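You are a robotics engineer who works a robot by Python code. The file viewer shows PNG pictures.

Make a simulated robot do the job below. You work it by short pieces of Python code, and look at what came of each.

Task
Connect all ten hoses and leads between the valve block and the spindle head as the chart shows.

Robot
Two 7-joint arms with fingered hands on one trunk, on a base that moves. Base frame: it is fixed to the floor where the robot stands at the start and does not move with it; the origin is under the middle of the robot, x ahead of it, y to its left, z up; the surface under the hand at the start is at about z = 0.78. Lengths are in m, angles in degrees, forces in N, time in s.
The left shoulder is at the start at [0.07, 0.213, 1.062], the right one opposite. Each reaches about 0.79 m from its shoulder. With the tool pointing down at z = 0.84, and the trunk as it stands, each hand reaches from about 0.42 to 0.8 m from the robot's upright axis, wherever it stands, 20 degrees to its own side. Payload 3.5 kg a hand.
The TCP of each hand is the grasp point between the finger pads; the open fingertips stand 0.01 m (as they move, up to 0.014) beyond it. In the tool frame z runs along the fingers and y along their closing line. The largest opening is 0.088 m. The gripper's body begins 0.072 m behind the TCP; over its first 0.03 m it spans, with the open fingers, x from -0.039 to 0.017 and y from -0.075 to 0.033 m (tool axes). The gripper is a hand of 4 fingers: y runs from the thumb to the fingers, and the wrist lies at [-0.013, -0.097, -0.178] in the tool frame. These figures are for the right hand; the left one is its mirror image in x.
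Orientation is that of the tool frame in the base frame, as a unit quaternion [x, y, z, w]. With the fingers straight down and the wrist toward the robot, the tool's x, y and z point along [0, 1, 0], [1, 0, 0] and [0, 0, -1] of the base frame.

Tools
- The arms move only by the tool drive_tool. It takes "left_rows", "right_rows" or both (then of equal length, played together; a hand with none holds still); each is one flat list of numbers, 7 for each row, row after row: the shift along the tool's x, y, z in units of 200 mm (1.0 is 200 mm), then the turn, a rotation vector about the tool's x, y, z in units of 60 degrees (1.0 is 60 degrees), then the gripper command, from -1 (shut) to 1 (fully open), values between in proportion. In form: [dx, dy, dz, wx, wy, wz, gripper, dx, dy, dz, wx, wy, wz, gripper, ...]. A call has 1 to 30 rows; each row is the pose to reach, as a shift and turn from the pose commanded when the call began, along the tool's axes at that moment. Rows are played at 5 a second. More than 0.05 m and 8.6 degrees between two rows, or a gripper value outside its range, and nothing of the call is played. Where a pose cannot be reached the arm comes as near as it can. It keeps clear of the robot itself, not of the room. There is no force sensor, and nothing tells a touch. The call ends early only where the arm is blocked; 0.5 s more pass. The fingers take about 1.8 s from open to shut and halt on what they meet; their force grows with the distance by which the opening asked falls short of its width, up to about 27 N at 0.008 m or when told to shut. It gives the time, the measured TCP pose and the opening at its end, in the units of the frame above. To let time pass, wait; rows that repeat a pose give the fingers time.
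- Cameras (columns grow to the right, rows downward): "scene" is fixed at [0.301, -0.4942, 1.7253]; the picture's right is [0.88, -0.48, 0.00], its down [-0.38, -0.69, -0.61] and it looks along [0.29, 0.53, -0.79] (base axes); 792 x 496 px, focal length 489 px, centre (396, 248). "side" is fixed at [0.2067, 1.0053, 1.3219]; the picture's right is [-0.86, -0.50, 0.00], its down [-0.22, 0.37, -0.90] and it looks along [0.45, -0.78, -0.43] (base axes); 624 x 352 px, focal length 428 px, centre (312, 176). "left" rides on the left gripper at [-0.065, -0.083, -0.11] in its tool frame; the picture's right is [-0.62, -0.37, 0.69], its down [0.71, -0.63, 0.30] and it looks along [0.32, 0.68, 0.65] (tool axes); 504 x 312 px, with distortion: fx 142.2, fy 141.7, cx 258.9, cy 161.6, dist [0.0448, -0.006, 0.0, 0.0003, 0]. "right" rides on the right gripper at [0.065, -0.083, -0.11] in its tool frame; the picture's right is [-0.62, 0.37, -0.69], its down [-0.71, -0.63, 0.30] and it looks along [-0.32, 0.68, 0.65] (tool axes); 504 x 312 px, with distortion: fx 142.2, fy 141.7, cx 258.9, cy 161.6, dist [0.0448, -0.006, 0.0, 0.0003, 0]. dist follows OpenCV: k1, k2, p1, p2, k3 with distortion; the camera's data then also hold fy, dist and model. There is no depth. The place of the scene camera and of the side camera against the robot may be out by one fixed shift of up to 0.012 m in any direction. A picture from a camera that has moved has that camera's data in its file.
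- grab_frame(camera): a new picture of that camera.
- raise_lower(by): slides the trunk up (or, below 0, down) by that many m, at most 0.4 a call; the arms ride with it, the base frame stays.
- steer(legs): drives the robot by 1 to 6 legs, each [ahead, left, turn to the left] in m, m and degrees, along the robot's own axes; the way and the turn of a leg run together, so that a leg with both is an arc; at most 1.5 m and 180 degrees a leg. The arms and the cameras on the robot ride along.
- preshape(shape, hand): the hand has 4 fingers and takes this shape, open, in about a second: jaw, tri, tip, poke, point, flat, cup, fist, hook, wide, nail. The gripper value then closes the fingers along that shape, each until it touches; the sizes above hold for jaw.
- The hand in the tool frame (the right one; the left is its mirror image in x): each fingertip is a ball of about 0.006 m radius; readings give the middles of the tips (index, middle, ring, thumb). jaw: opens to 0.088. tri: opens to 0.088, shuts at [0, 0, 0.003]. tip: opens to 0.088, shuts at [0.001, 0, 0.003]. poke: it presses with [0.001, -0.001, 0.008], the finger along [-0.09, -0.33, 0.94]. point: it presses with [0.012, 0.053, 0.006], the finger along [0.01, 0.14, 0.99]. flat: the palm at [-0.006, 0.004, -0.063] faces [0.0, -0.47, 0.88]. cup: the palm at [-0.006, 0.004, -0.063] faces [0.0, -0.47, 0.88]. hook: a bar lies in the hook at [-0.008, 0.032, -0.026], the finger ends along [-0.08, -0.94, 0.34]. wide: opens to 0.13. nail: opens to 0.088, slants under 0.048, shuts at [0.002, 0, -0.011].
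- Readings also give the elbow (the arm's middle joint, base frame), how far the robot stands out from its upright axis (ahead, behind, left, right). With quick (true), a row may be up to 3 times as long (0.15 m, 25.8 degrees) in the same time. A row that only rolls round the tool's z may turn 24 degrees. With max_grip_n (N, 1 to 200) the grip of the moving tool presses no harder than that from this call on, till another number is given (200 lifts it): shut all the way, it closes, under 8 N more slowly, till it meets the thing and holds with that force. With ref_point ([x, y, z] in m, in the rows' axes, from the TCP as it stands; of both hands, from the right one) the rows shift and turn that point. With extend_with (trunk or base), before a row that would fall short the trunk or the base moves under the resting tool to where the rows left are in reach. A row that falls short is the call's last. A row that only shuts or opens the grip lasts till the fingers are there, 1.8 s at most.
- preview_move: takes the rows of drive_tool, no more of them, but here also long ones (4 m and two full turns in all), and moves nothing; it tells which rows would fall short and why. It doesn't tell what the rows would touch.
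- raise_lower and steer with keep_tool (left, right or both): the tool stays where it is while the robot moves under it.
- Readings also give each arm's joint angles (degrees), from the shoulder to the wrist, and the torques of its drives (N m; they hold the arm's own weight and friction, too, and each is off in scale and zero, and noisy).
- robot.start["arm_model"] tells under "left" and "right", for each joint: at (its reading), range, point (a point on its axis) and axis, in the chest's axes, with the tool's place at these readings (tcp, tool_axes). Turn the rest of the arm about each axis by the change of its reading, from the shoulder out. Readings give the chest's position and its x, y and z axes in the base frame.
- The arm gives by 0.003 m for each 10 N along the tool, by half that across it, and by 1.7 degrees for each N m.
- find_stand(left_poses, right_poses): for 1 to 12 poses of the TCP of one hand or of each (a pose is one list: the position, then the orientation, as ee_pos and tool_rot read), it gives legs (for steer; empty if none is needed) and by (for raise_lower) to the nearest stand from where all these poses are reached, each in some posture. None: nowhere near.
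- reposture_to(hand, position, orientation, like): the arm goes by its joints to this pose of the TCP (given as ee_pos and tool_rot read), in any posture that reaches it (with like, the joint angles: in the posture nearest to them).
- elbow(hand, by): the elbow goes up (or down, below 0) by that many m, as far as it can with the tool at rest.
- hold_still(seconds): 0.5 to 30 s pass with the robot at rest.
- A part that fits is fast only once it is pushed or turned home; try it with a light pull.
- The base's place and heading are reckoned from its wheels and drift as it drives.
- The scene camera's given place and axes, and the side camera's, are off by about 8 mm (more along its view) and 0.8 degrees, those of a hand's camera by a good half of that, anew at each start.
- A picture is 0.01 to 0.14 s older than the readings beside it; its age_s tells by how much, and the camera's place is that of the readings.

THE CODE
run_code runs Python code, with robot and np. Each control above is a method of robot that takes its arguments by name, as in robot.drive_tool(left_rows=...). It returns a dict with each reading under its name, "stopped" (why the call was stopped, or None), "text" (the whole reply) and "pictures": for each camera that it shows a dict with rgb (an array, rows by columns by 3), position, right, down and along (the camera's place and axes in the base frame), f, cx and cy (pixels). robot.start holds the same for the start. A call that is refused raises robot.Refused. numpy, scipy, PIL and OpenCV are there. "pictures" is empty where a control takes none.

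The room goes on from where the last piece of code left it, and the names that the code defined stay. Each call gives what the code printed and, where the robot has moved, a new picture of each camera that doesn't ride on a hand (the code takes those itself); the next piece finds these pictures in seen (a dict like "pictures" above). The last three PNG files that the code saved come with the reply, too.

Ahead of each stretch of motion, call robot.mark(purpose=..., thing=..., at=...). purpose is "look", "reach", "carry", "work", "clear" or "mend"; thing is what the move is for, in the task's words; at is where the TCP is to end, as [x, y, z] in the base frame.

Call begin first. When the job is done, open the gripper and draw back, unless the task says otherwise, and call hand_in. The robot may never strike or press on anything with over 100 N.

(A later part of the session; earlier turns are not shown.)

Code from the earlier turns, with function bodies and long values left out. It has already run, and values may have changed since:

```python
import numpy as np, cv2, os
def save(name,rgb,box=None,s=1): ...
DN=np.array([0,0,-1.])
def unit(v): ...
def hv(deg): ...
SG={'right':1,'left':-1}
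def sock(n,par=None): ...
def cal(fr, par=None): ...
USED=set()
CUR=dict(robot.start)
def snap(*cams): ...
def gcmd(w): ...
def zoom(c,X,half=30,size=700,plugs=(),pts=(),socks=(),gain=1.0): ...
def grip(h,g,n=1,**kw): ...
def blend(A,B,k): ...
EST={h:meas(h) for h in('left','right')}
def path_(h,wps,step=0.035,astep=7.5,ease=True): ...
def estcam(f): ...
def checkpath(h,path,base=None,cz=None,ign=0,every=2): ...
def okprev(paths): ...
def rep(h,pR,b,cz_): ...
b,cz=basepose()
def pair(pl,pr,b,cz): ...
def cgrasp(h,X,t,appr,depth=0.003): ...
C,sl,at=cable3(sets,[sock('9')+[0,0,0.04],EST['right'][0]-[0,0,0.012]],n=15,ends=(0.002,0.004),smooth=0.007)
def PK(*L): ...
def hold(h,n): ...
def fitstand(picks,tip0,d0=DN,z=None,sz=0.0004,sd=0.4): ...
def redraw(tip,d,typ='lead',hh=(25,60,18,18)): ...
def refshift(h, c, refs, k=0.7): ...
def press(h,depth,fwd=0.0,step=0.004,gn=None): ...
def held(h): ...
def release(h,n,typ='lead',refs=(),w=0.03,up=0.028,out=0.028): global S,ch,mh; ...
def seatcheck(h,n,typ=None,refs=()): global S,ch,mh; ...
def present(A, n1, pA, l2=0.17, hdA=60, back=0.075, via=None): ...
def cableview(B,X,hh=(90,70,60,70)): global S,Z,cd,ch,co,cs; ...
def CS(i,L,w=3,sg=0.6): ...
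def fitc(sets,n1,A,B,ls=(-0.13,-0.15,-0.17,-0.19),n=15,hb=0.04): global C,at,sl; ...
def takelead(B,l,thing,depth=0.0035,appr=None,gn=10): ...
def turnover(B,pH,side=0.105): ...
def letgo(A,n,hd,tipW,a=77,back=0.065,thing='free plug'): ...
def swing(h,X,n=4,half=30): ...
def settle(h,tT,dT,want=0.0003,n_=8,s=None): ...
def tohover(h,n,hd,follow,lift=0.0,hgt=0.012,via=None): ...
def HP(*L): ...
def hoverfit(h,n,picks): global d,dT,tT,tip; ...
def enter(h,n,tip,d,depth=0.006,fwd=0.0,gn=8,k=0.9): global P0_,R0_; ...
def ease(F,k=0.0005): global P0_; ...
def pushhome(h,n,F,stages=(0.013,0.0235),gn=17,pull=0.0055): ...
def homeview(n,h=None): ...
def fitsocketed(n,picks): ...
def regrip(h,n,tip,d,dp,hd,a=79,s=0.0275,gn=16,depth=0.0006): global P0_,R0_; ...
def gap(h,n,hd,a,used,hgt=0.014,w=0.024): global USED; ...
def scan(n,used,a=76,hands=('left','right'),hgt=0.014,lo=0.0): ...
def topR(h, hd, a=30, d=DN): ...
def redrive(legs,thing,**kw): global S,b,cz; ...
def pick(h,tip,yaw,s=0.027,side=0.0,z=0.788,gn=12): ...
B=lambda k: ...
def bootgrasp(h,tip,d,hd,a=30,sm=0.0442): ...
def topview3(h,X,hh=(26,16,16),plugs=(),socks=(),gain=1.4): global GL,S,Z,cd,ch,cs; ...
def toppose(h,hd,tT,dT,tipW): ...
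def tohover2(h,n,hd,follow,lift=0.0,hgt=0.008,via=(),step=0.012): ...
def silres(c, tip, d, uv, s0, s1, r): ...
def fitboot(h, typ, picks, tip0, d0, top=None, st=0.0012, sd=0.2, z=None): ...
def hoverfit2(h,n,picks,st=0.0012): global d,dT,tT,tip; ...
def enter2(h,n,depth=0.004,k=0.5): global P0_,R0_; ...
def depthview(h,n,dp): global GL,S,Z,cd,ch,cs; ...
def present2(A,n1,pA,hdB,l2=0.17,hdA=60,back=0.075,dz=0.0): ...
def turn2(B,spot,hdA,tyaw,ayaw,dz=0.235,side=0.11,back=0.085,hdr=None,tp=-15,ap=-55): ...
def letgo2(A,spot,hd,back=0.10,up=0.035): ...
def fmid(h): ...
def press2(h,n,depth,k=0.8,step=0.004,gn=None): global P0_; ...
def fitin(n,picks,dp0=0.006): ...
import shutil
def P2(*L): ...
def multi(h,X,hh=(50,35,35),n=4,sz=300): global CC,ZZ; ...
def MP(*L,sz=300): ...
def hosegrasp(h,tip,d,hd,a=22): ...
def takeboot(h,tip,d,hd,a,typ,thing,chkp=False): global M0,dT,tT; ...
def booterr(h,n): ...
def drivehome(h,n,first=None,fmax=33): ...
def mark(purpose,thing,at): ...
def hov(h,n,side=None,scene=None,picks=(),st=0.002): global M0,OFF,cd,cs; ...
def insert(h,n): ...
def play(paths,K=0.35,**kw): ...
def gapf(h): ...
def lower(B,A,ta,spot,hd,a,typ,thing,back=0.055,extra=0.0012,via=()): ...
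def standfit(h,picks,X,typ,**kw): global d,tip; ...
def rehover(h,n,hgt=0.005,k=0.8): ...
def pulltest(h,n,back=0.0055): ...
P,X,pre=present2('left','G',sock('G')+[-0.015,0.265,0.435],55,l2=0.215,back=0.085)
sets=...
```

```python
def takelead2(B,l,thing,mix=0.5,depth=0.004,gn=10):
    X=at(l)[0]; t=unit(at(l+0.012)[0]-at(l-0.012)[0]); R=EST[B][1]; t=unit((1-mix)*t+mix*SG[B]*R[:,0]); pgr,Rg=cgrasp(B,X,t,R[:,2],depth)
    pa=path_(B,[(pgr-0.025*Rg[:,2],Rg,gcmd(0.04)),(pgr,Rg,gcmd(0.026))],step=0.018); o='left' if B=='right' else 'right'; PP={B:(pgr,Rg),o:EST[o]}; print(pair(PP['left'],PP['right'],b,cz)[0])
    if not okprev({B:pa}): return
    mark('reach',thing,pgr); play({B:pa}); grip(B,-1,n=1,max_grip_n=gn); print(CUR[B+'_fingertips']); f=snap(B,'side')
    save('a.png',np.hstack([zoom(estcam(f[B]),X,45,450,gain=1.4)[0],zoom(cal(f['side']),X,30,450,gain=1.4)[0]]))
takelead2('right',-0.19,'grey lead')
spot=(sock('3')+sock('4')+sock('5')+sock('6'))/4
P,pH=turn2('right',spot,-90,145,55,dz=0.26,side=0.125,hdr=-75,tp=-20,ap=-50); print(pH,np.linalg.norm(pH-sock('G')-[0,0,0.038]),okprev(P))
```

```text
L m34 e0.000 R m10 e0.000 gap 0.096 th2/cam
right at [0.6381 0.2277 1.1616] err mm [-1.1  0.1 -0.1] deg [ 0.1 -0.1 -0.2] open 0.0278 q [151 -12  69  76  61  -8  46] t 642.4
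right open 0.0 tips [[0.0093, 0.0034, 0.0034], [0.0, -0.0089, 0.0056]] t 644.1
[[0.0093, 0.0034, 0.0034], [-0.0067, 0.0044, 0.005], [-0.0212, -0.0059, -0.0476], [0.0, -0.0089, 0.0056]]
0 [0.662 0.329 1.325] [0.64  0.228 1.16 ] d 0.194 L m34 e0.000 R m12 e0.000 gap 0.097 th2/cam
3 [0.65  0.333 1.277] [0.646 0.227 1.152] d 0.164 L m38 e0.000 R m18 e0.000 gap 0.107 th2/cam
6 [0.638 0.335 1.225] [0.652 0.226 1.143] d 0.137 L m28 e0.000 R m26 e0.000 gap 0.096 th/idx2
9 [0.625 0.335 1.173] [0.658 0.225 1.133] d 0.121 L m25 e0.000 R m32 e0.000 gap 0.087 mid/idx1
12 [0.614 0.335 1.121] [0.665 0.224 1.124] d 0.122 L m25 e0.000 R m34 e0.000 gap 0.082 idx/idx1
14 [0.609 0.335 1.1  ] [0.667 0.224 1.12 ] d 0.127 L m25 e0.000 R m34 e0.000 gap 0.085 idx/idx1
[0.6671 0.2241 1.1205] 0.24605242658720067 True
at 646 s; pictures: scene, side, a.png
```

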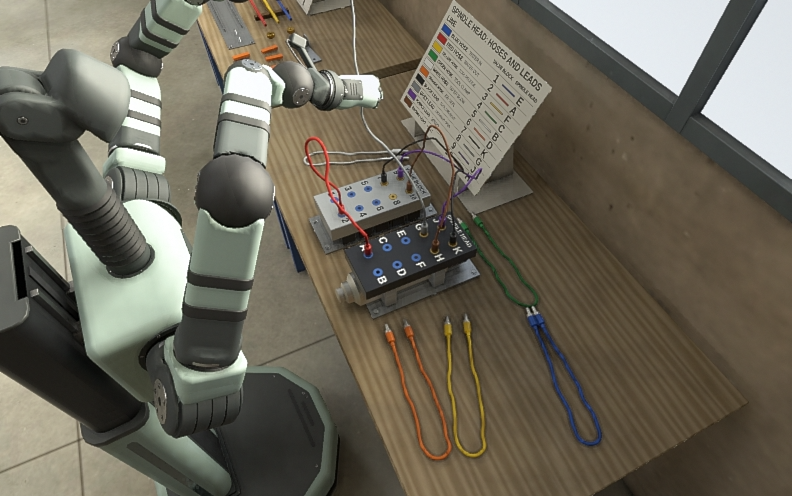

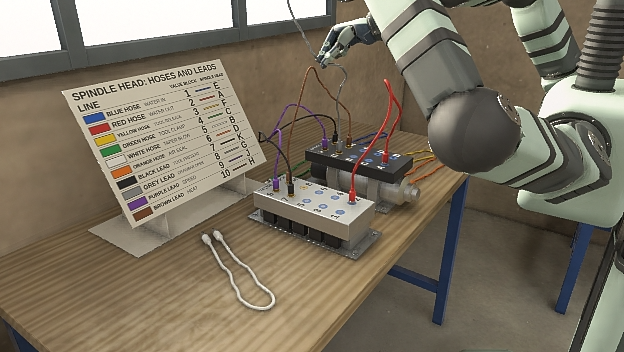

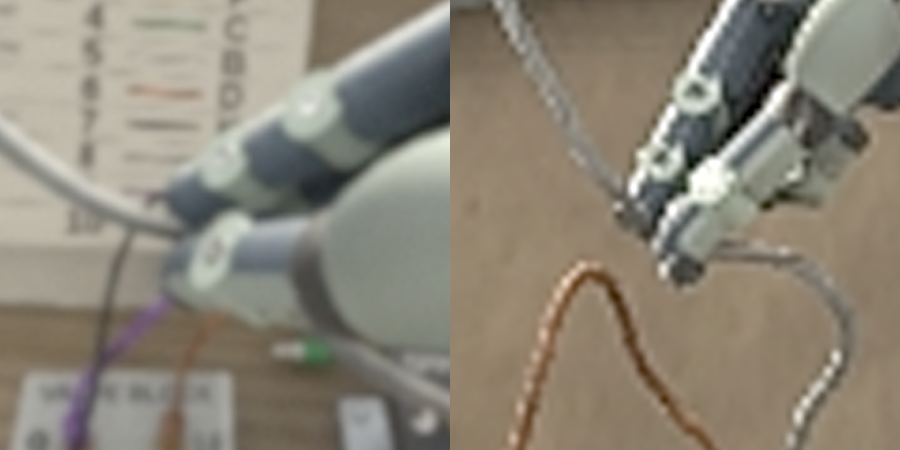

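```python
mark('carry','grey lead over the valve block',pH); play(P); print(CUR['right_fingertips'],gapf('left'))
def letgo2(A,spot,hd,back=0.11,up=0.035,a=28):
    p,R=EST[A]; pg,Rg=bootgrasp(A,spot,DN,hd,a); pre=pg-back*hv(hd)+[0,0,up]
    p1=p-0.03*R[:,2]; mid=0.5*(p1+pre)-0.035*hv(hd)
    pa=path_(A,[(p1,R,None),(mid,blend((p,R),(p,Rg),0.5)[1],None),(pre,Rg,None)],step=0.028,astep=7.5)
    return [(x[0],x[1],gcmd(0.03)) for x in pa],pre
pb,pre=letgo2('left',spot,-90); checkpath('left',pb)
if okprev({'left':pb}):
    mark('reach','boot of the grey plug',pre); grip('left',gcmd(0.03)); play({'left':pb})
```

```text
right at [0.6676 0.2243 1.1198] err mm [ 0.5  0.3 -0.7] deg [-0.   0.1  0. ] open 0.0 q [147   1  39  94 -12  14 -47] t 649.4
left at [0.6104 0.335  1.0999] err mm [ 1.   0.  -0.6] deg [-0.1  0.   0. ] open 0.0054 q [120  93  70 119  10 -12   2] t 649.4
[[0.0108, 0.0012, 0.0032], [-0.0076, -0.0002, 0.0035], [-0.0205, -0.0039, -0.0549], [0.0023, -0.0074, 0.004]] 21.4
left rows 11 min margin 27 ikerr 0.000 closest 0.086 ('idx', '7', 10)
left open 0.0297 tips [[-0.0077, 0.0199, 0.0028], [0.0006, -0.0218, 0.0021]] t 650.9
left at [0.6272 0.3633 0.9452] err mm [ 1.  -0.9 -0.5] deg [-0.2 -0.  -0.2] open 0.0301 q [116  75  78 106  55  -9 -43] t 653.7
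at 654 s; pictures: scene, side
```

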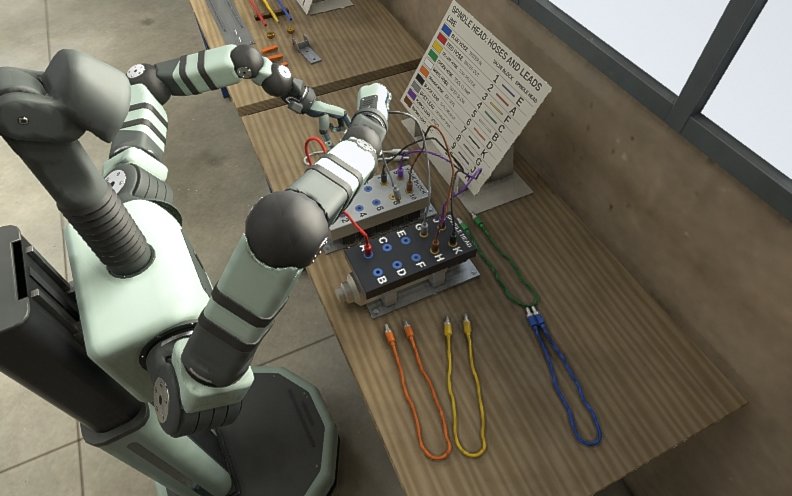

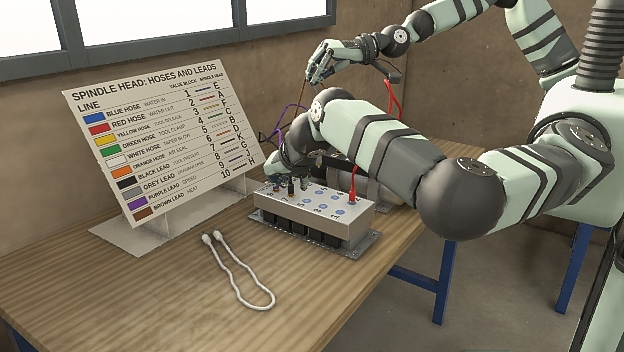

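```python
multi('left',spot+[0,0,0.07],hh=(55,35,40),n=5)
```

```text
at 660 s; pictures: a.png
```

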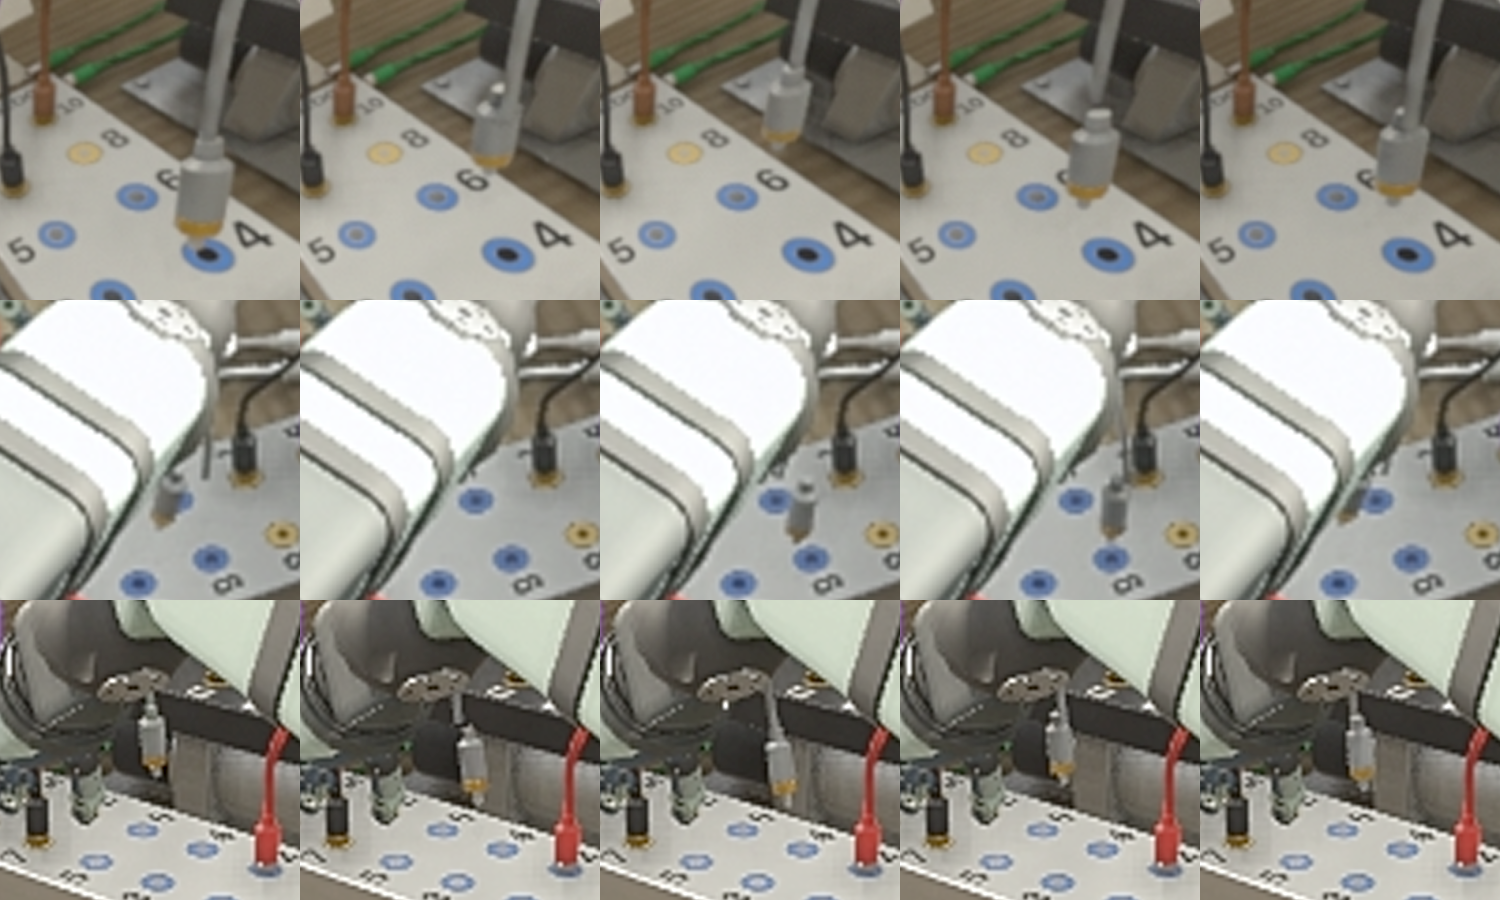

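```python
ta,da=fitstand(MP((0,0.0,187,195,1.5),(0,0.038,196,128,1.5),(1,0.0,175,535,1.5),(2,0.0,169,792,1.0),(2,0.038,163,735,1.0)),spot+[0,0,0.05]); print(ta-EST['right'][0])
lower('right','left',ta,spot,-90,28,'lead','boot of the grey plug',back=0.06)
```

```text
res [ 0.  -0.7 -1.8 -0.5 -0.7 -1.2 -0.6  1.3  1.1  1.   1. ] sd mm [1.7 2.2 2.1] deg [4.6 3. ] tip [0.6227 0.2298 0.8917] d [-0.123 -0.041 -0.992] lean 7
[-0.0446  0.0057 -0.2286]
left rows 5 min margin 31 ikerr 0.000 closest 0.040 ('idx1', '7', 4)
L m27 e0.000 R m30 e0.000 gap 0.049 cam/cam
right at [0.6704 0.2476 1.0886] err mm [-0.3  0.5  0.8] deg [-0.1  0.   0. ] open 0.0 q [143  -3  40  92 -11  18 -48] t 667.6
left at [0.6278 0.3159 0.9259] err mm [1.7 1.8 0.2] deg [-0.2 -0.  -0.1] open 0.0289 q [113  71  76 111  50  -2 -36] t 667.6
loc left ['1', '3', '4', '5', '8', 'E'] shift mm [0.8 0.7 0.7] deg [-0.03 -0.04 -0.15] rms px 0.07
at 668 s; pictures: scene, side, a.png
```

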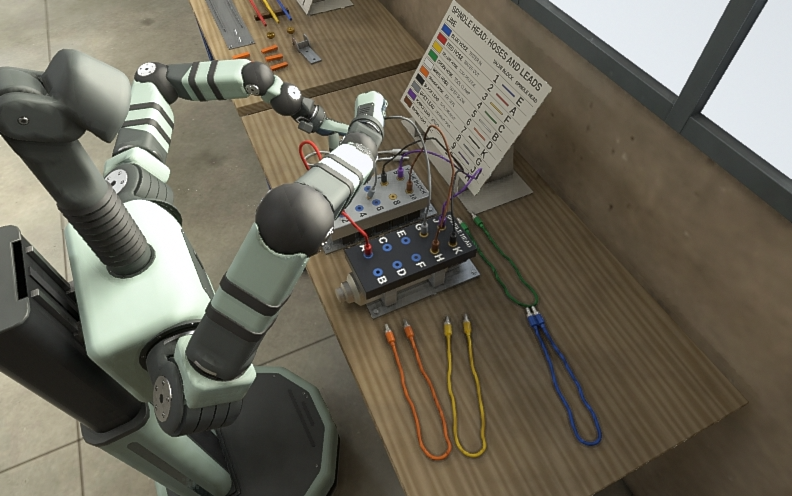

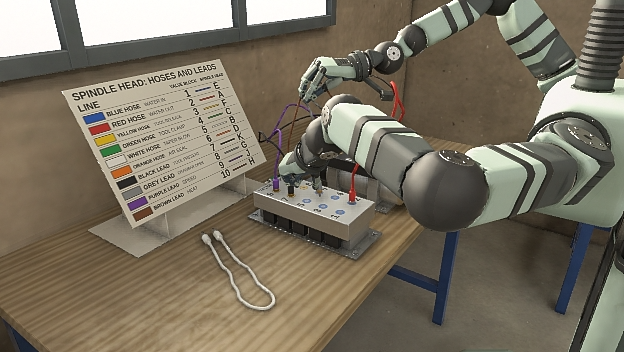

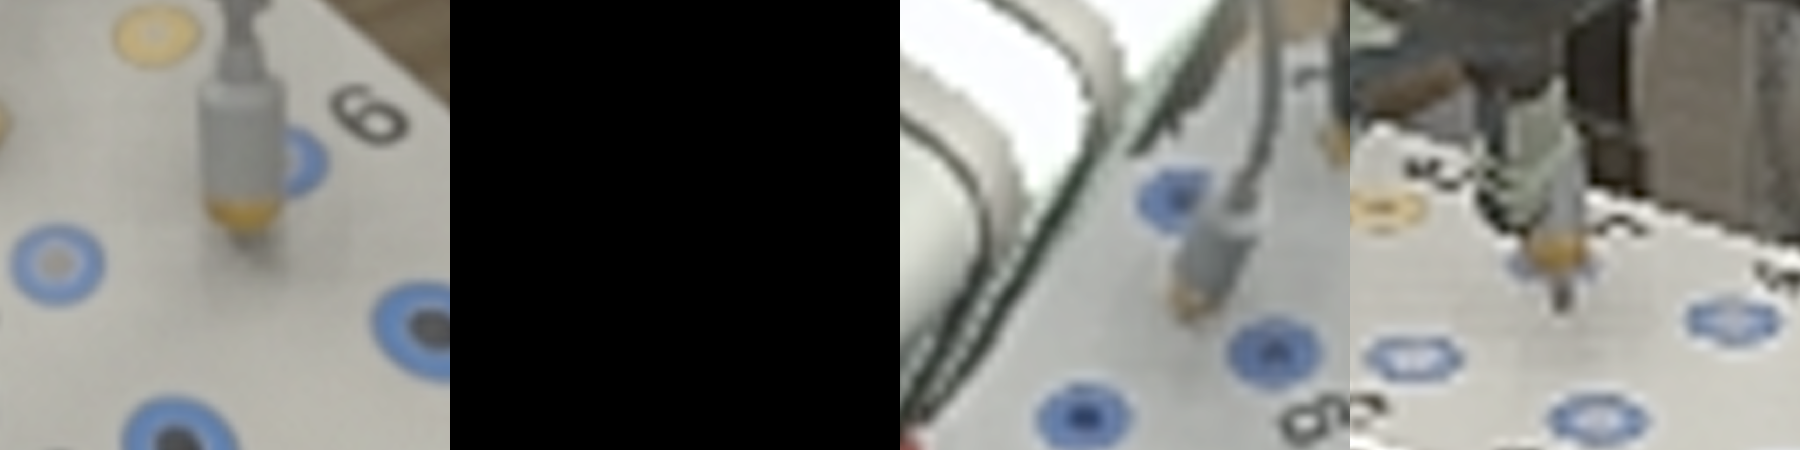

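```python
standfit('left',[(0,0.038,241,92,0.5),(0,0.016,244,188,0.6),(0,0.0,245,247,0.6),(0,0.047,240,45,0.8),(2,0.038,1228,228,0.7),(2,0.0125,1193,297,0.7),(2,0.047,1243,200,0.8),(3,0.0,1563,310,0.6),(3,0.0125,1557,250,0.6)],spot,'lead')
multi('left',spot+[0,0,0.025],hh=(30,18,18),n=4)
```

```text
res [ 0.   0.6 -0.4  0.  -0.6  0.   0.2  0.5  0.6  0.6 -1.7  0.9 -0.6  0.2 -1.4  0.5  1.3  0.3  1.4] sd mm [0.8 0.8 0.9] deg [2.  1.2] tip [0.6334 0.2433 0.8588] d [-0.256  0.179 -0.95 ] lean 18
at 668 s; pictures: b.png, a.png
```

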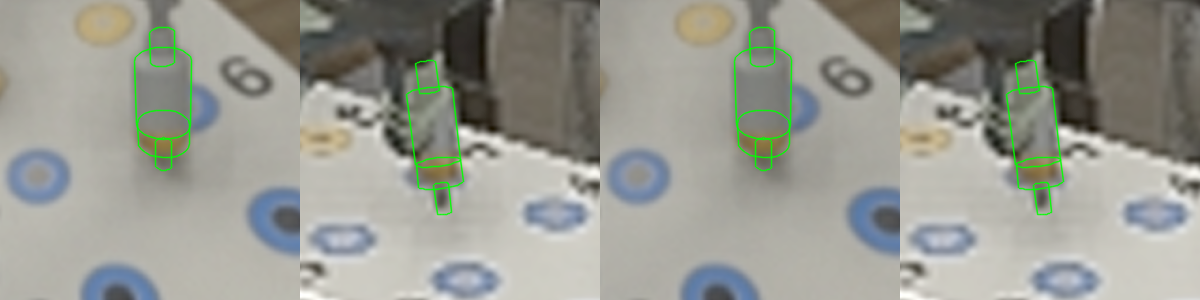

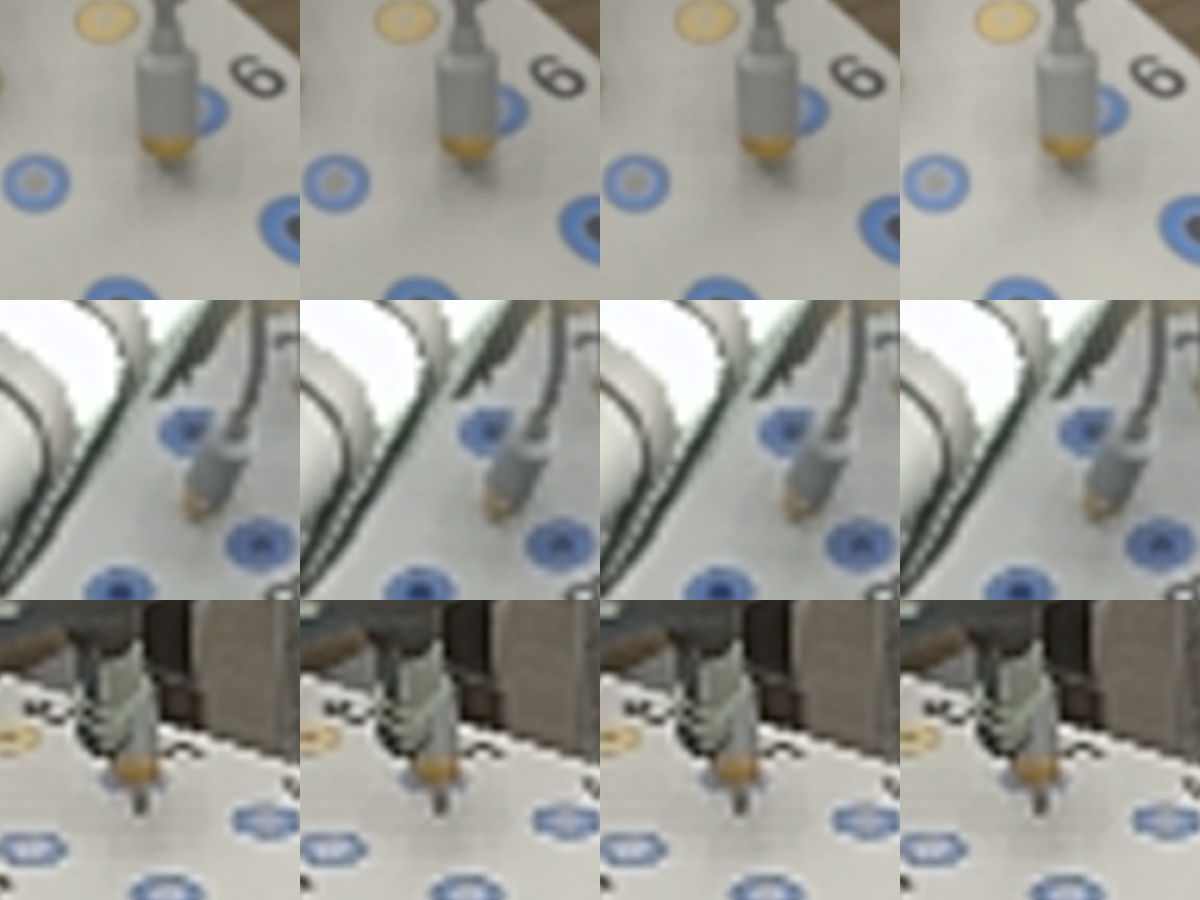

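```python
tip,d=fitstand(PK((0,0.038,241,92,0.5),(0,0.016,244,188,0.6),(0,0.0,245,247,0.6),(0,0.047,240,45,0.8),(2,0.038,1228,228,0.7),(2,0.0125,1193,297,0.7),(2,0.047,1243,200,0.8),(3,0.0,1563,310,0.6),(3,0.0125,1557,250,0.6)),spot,z=spot[2],sz=0.0006)
for hd in (-80,-90,-100):
  for a in (28,34):
    g=bootgrasp('left',tip,d,hd,a); print(hd,a,pair(g,EST['right'],b,cz)[0],rep('left',g,b,cz))
for hd in (-60,-75,-90,-105,-120):
    g=bootgrasp('left',sock('8')-[0,0,0.009],DN,hd,28); print('8',hd,rep('left',g,b,cz),[pair(g,(np.array(pB),EST['right'][1]),b,cz)[0][22:] for pB in ((0.68,0.16,1.05),(0.66,0.13,1.04))])
```

```text
res [-0.9  0.6 -0.8 -0.  -0.6 -0.1  0.5  0.5  0.3  0.3 -2.1  0.4 -1.1 -0.  -1.8  0.7  0.9  0.5  0.9] sd mm [0.7 0.7 0.5] deg [2.  1.2] tip [0.6328 0.244  0.8599] d [-0.265  0.191 -0.945] lean 19
-80 28 L m36 e0.000 R m30 e0.000 gap 0.022 cam/th3 m36 0.012 ringA/7
-80 34 L m38 e0.000 R m30 e0.000 gap 0.019 cam/th3 m38 0.013 ringA/7
-90 28 L m39 e0.000 R m30 e0.000 gap 0.019 cam/th3 m39 0.008 ringA/7
-90 34 L m41 e0.000 R m30 e0.000 gap 0.020 cam/th3 m41 0.008 ringA/7
-100 28 L m42 e0.000 R m30 e0.000 gap 0.020 wrist/idx1 m42 0.004 knR/7
-100 34 L m44 e0.000 R m30 e0.000 gap 0.024 cam/th3 m44 0.002 knR/7
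8 -60 m34 -0.004 ringA/7 ['000 gap 0.036 cam/th3', '000 gap 0.025 cam/idx1']
8 -75 m37 0.001 knR/7 ['000 gap 0.051 cam/idx3', '000 gap 0.042 cam/idx1']
8 -90 m42 -0.001 idx2/10 ['000 gap 0.063 cam/idx1', '000 gap 0.060 cam/idx1']
8 -105 m51 -0.006 idx2/10 ['000 gap 0.072 cam/idx1', '000 gap 0.077 cam/idx1']
8 -120 m53 0.001 knR/9 ['000 gap 0.081 cam/idx1', '000 gap 0.093 cam/idx1']
at 668 s; pictures: none, as the robot has not moved
```

```python
takeboot('left',tip,d,-88,32,'lead','boot of the grey plug',chkp=True); shutil.copy('a.png','b.png'); print(gapf('left'))
if 10.5<gapf('left')<16: tohover2('left','8',-85,np.array([0.68,0.175,1.055])-EST['right'][0],lift=0.009)
```

```text
L m40 e0.000 R m30 e0.000 gap 0.019 cam/th3
left at [0.6468 0.2365 0.9079] err mm [ 0.6  0.6 -0.1] deg [-0.1 -0.1  0.2] open 0.0186 q [114  45  74  98  62  -7 -22] t 670.7
left open 0.0 tips [[-0.0072, 0.0023, 0.003], [-0.0006, -0.0074, 0.0031]] t 673.3
[[-0.0072, 0.0023, 0.003], [0.0067, 0.0042, 0.0036], [0.0204, -0.0052, -0.055], [-0.0006, -0.0074, 0.0031]]
loc left ['3', '4', '8', 'E'] shift mm [ 1.1 -0.7 -0.3] deg [-0.04 -0.03  0.04] rms px 0.21
10.6
left at [0.6901 0.2243 0.9185] err mm [-0.  -0.4 -0.5] deg [ 0.  -0.2  0.1] open 0.0 q [108  52  75 103  43   7 -23] t 675.6
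right at [0.6809 0.1745 1.0552] err mm [ 0.9 -0.5  0.2] deg [-0.  0.  0.] open 0.0 q [141   6  32 101 -22  20 -59] t 675.6
loc left ['5', '6'] shift mm [0.4 0.4 0.3] deg [ 0.01 -0.01  0.  ] rms px 0.02
[[-0.0072, 0.0023, 0.003], [0.0067, 0.0042, 0.0036], [0.0211, -0.0033, -0.0555], [-0.0006, -0.0074, 0.0031]]
at 676 s; pictures: scene, side, b.png, a.png
```

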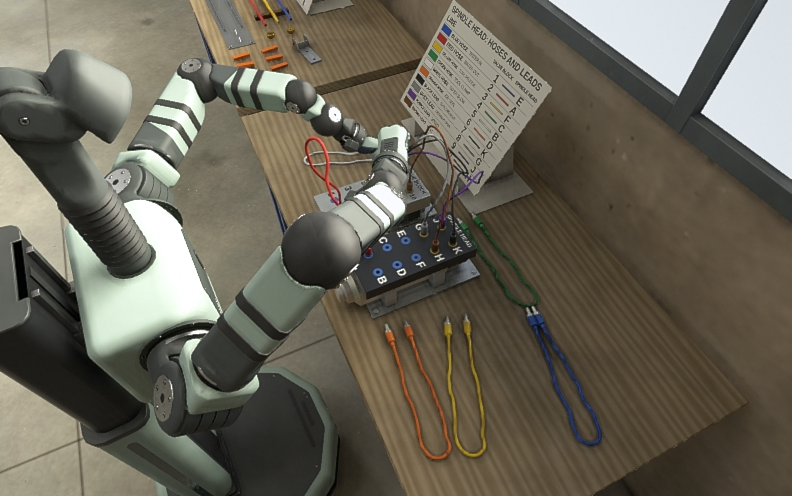

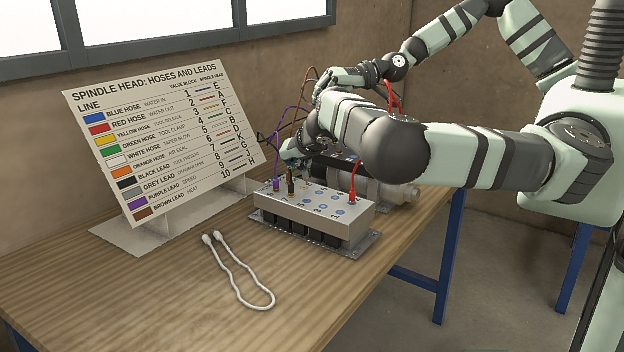

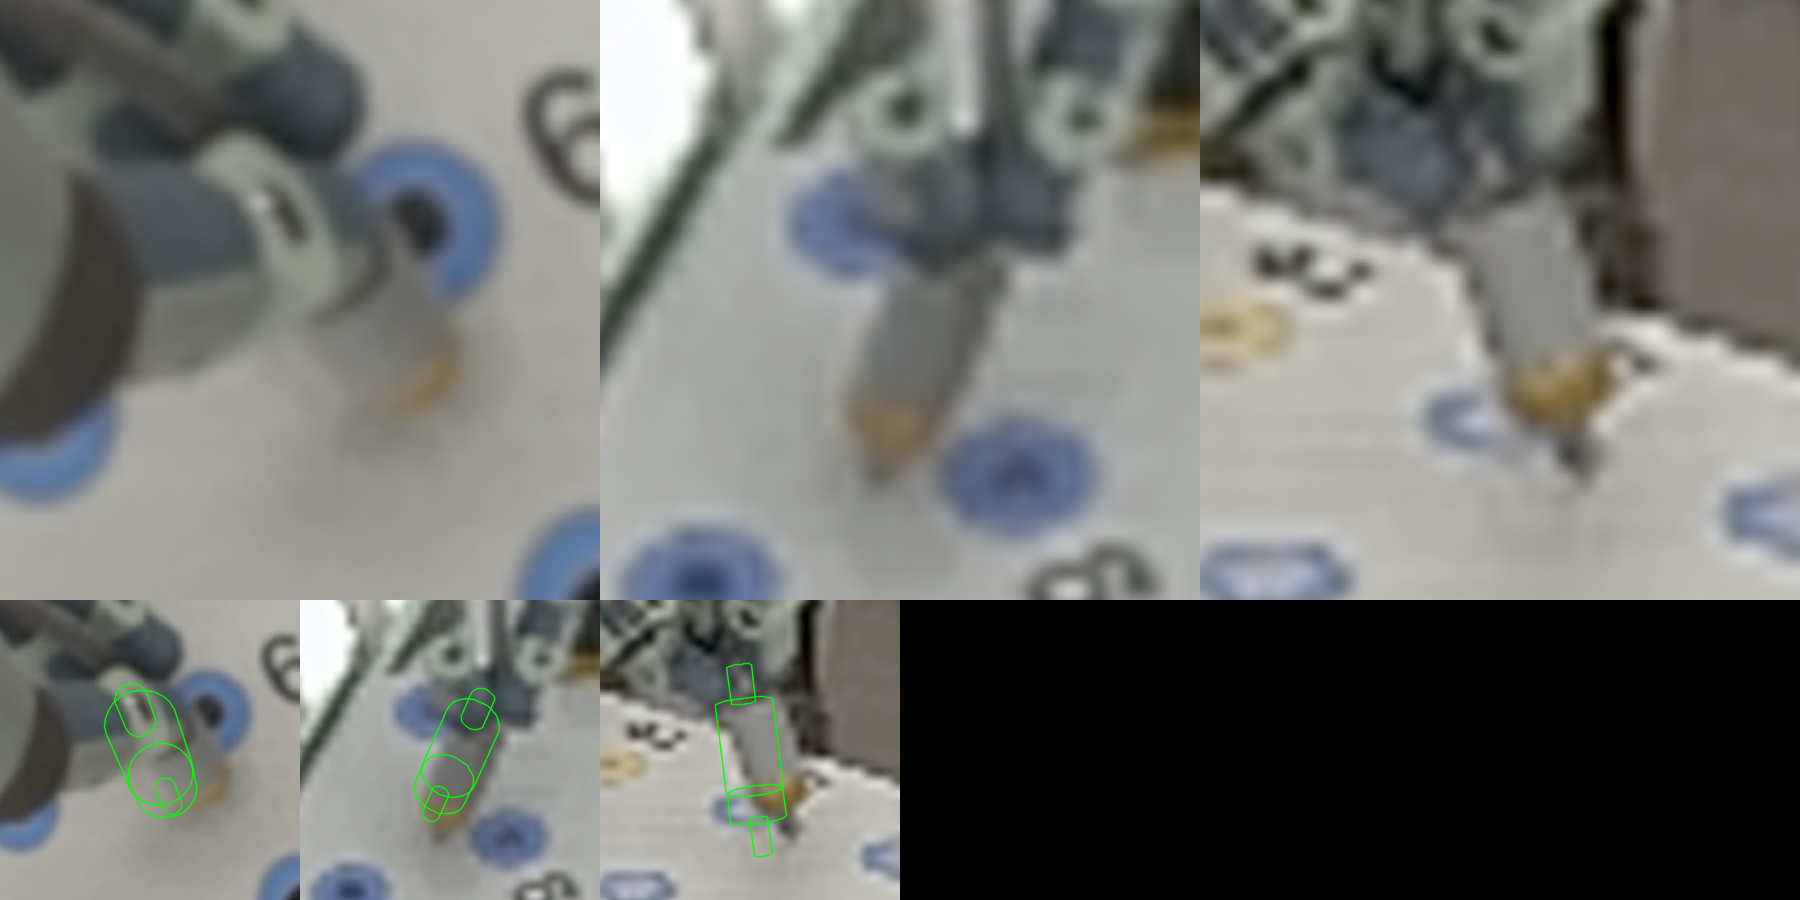

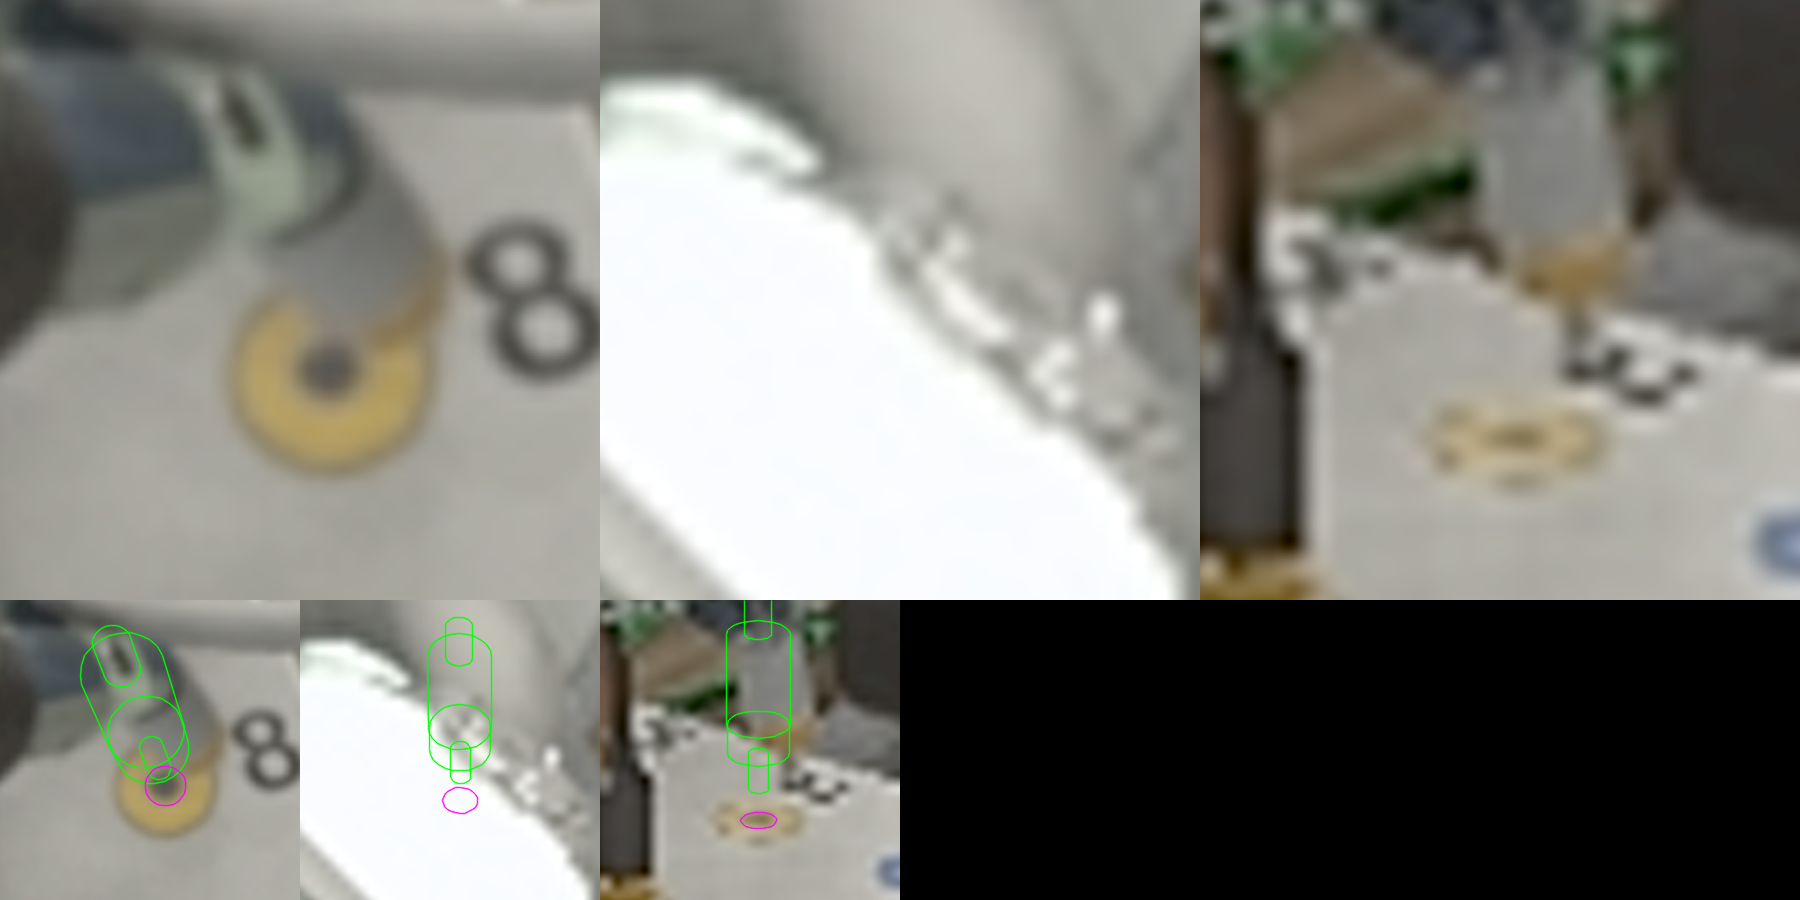

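```python
hov('left','8',side=(1517,440),picks=[(0,'s',385,160,0.5),(0,'s',432,235,0.5),(0,'s',262,265,0.6),(0,'s',300,305,0.6),(0,0.0125,385,290,1.2),(2,'s',1480,130,0.6),(2,'s',1505,230,0.6),(2,'s',1605,110,0.6),(2,'s',1630,220,0.6),(2,0.0125,1570,268,0.6),(2,0.0,1585,368,0.9)],st=0.002)
rehover('left','8')
```

```text
res [-0.3 -0.4 -0.7  0.  -0.2 -0.4 -0.2 -0.7 -0.5 -0.4  0.  -0.4 -0.1  0.2  0.1 -0.2  0.2 -0.5] sd mm [1.3 1.  1.1] deg [3.  2.3] d [-0.086 -0.169 -0.982]
offset mm [-4.3 -8.6  7.5] tipT [18.6 -5.5 48.6] dT [ 0.38 -0.1   0.92]
left at [0.6921 0.2254 0.9175] err mm [ 1.  -1.  -0.2] deg [-0.1  0.   0. ] open 0.0 q [109  50  76 105  47  14 -24] t 677.0
loc left ['5', '6', '8'] shift mm [ 0.4 -1.   0.2] deg [-0.03 -0.02  0.01] rms px 0.08
[[-0.0072, 0.0023, 0.003], [0.0067, 0.0042, 0.0036], [0.0211, -0.0033, -0.0555], [-0.0006, -0.0074, 0.0031]]
at 677 s; pictures: scene, side, c.png, a.png
```

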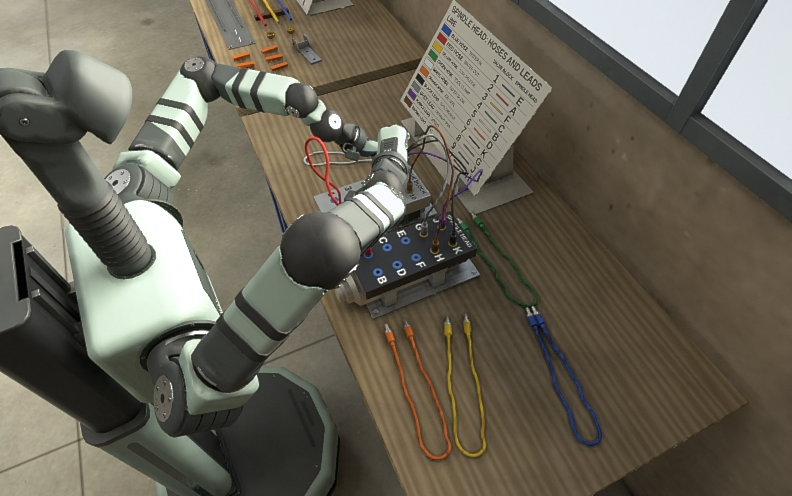

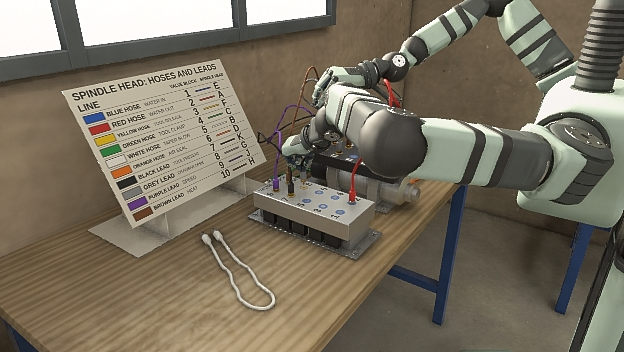

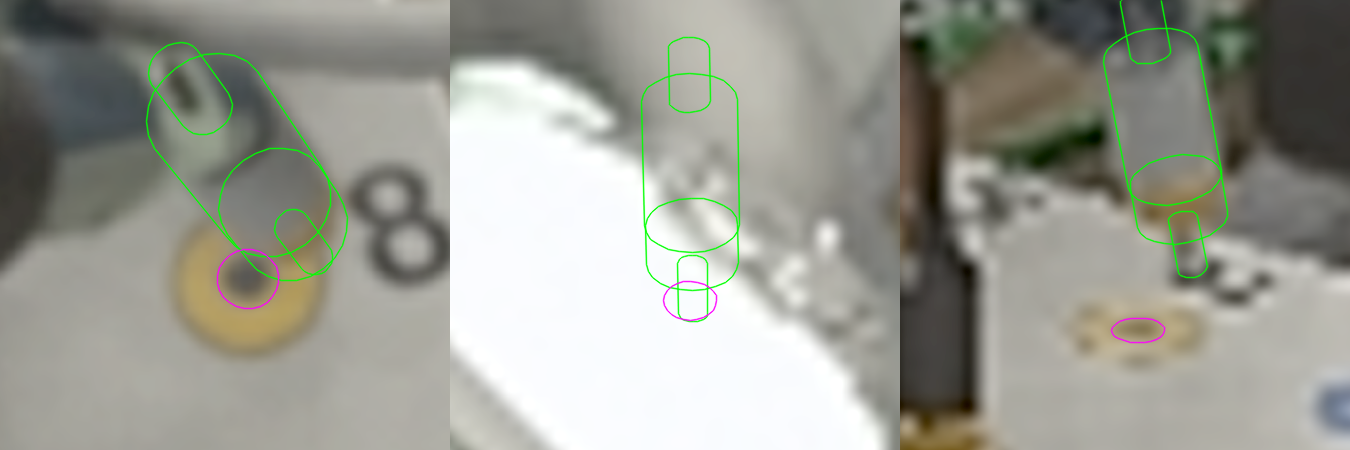

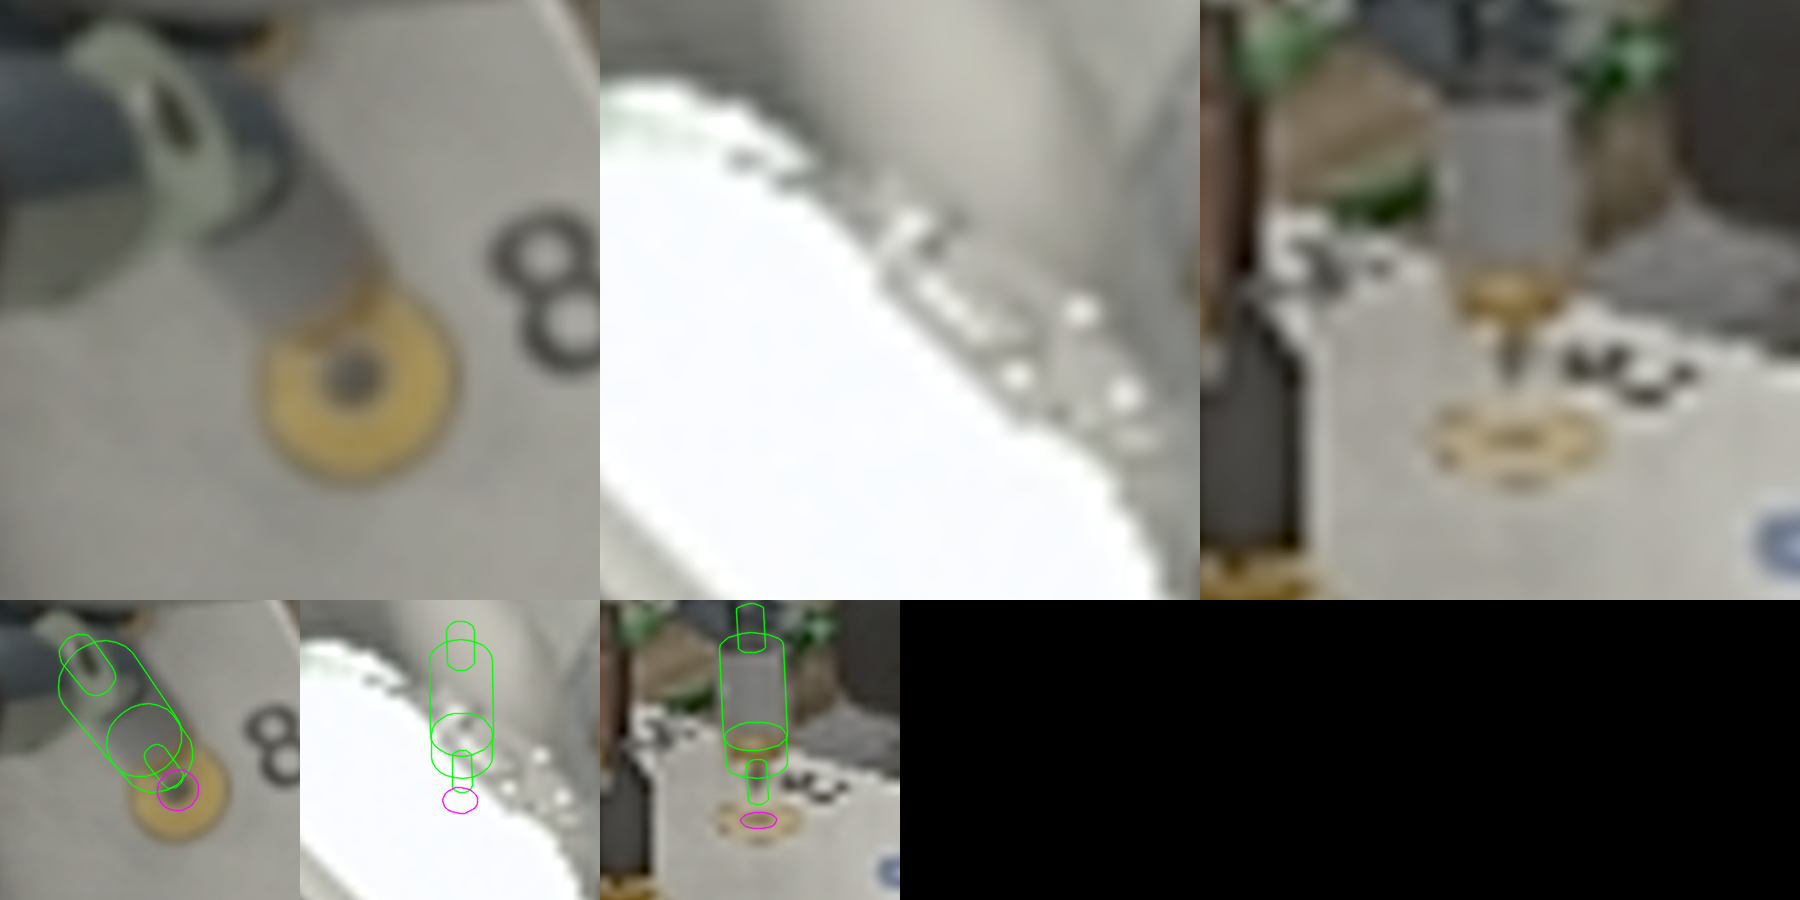

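```python
hov('left','8',side=(1517,440),picks=[(0,'s',322,170,0.5),(0,'s',372,245,0.5),(0,'s',203,275,0.6),(0,'s',250,325,0.6),(0,0.0125,325,300,1.2),(2,'s',1445,130,0.6),(2,'s',1448,240,0.6),(2,'s',1572,130,0.6),(2,'s',1578,240,0.6),(2,0.0125,1512,293,0.6),(2,0.0,1513,385,0.7)],st=0.002)
insert('left','8')
```

```text
res [-0.2  0.1 -0.2  0.  -0.4 -0.2 -0.3 -0.4 -0.8 -1.  -0.   0.1  0.   0.1  0.3  0.1  0.4  0.5] sd mm [1.2 1.  1. ] deg [3.  2.3] d [-0.004 -0.059 -0.998]
offset mm [ 1.  -2.2  4.8] tipT [17.9 -5.3 49.3] dT [ 0.36 -0.09  0.93]
left at [0.6891 0.2261 0.9096] err mm [-1.6  0.8  2.5] deg [ 0.1 -0.3  0. ] open 0.0 q [109  49  74 106  48  16 -25] t 678.3
force [-1.   0.6 -3.9] [[-7.2, 2.3, 3.0], [6.7, 4.2, 3.6], [-0.6, -7.4, 3.1]]
loc left ['5', '6'] shift mm [-0.1  0.6  1.1] deg [ 0.03 -0.01  0.01] rms px 0.09
[-1.808   1.5155 -3.2538]
cmd 12 force [-1.1 -0.2 -7.6] depth [-0.2 -0.6  6.6] open 0.0 [[-7.2, 2.3, 3.0], [6.7, 4.2, 3.6], [-0.6, -7.4, 3.1]] t 679.3
   boot off / tip depth mm [ 1.5 -0.  -6.3]
cmd 20 force [ -0.6  -0.5 -11.1] depth [-0.9 -0.  11.6] open 0.0 [[-7.2, 2.3, 3.0], [6.7, 4.2, 3.6], [-0.6, -7.4, 3.1]] t 680.2
   boot off / tip depth mm [  1.   -0.6 -11.3]
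cmd 27 force [ -2.6  -0.6 -17.6] depth [-1.3  0.  13.1] open 0.0 [[-7.2, 2.3, 3.0], [6.7, 4.2, 3.6], [-0.6, -7.4, 3.1]] t 680.9
   boot off / tip depth mm [  0.7  -0.2 -12.8]
bottomed
at 681 s; pictures: scene, side, c.png, a.png
```

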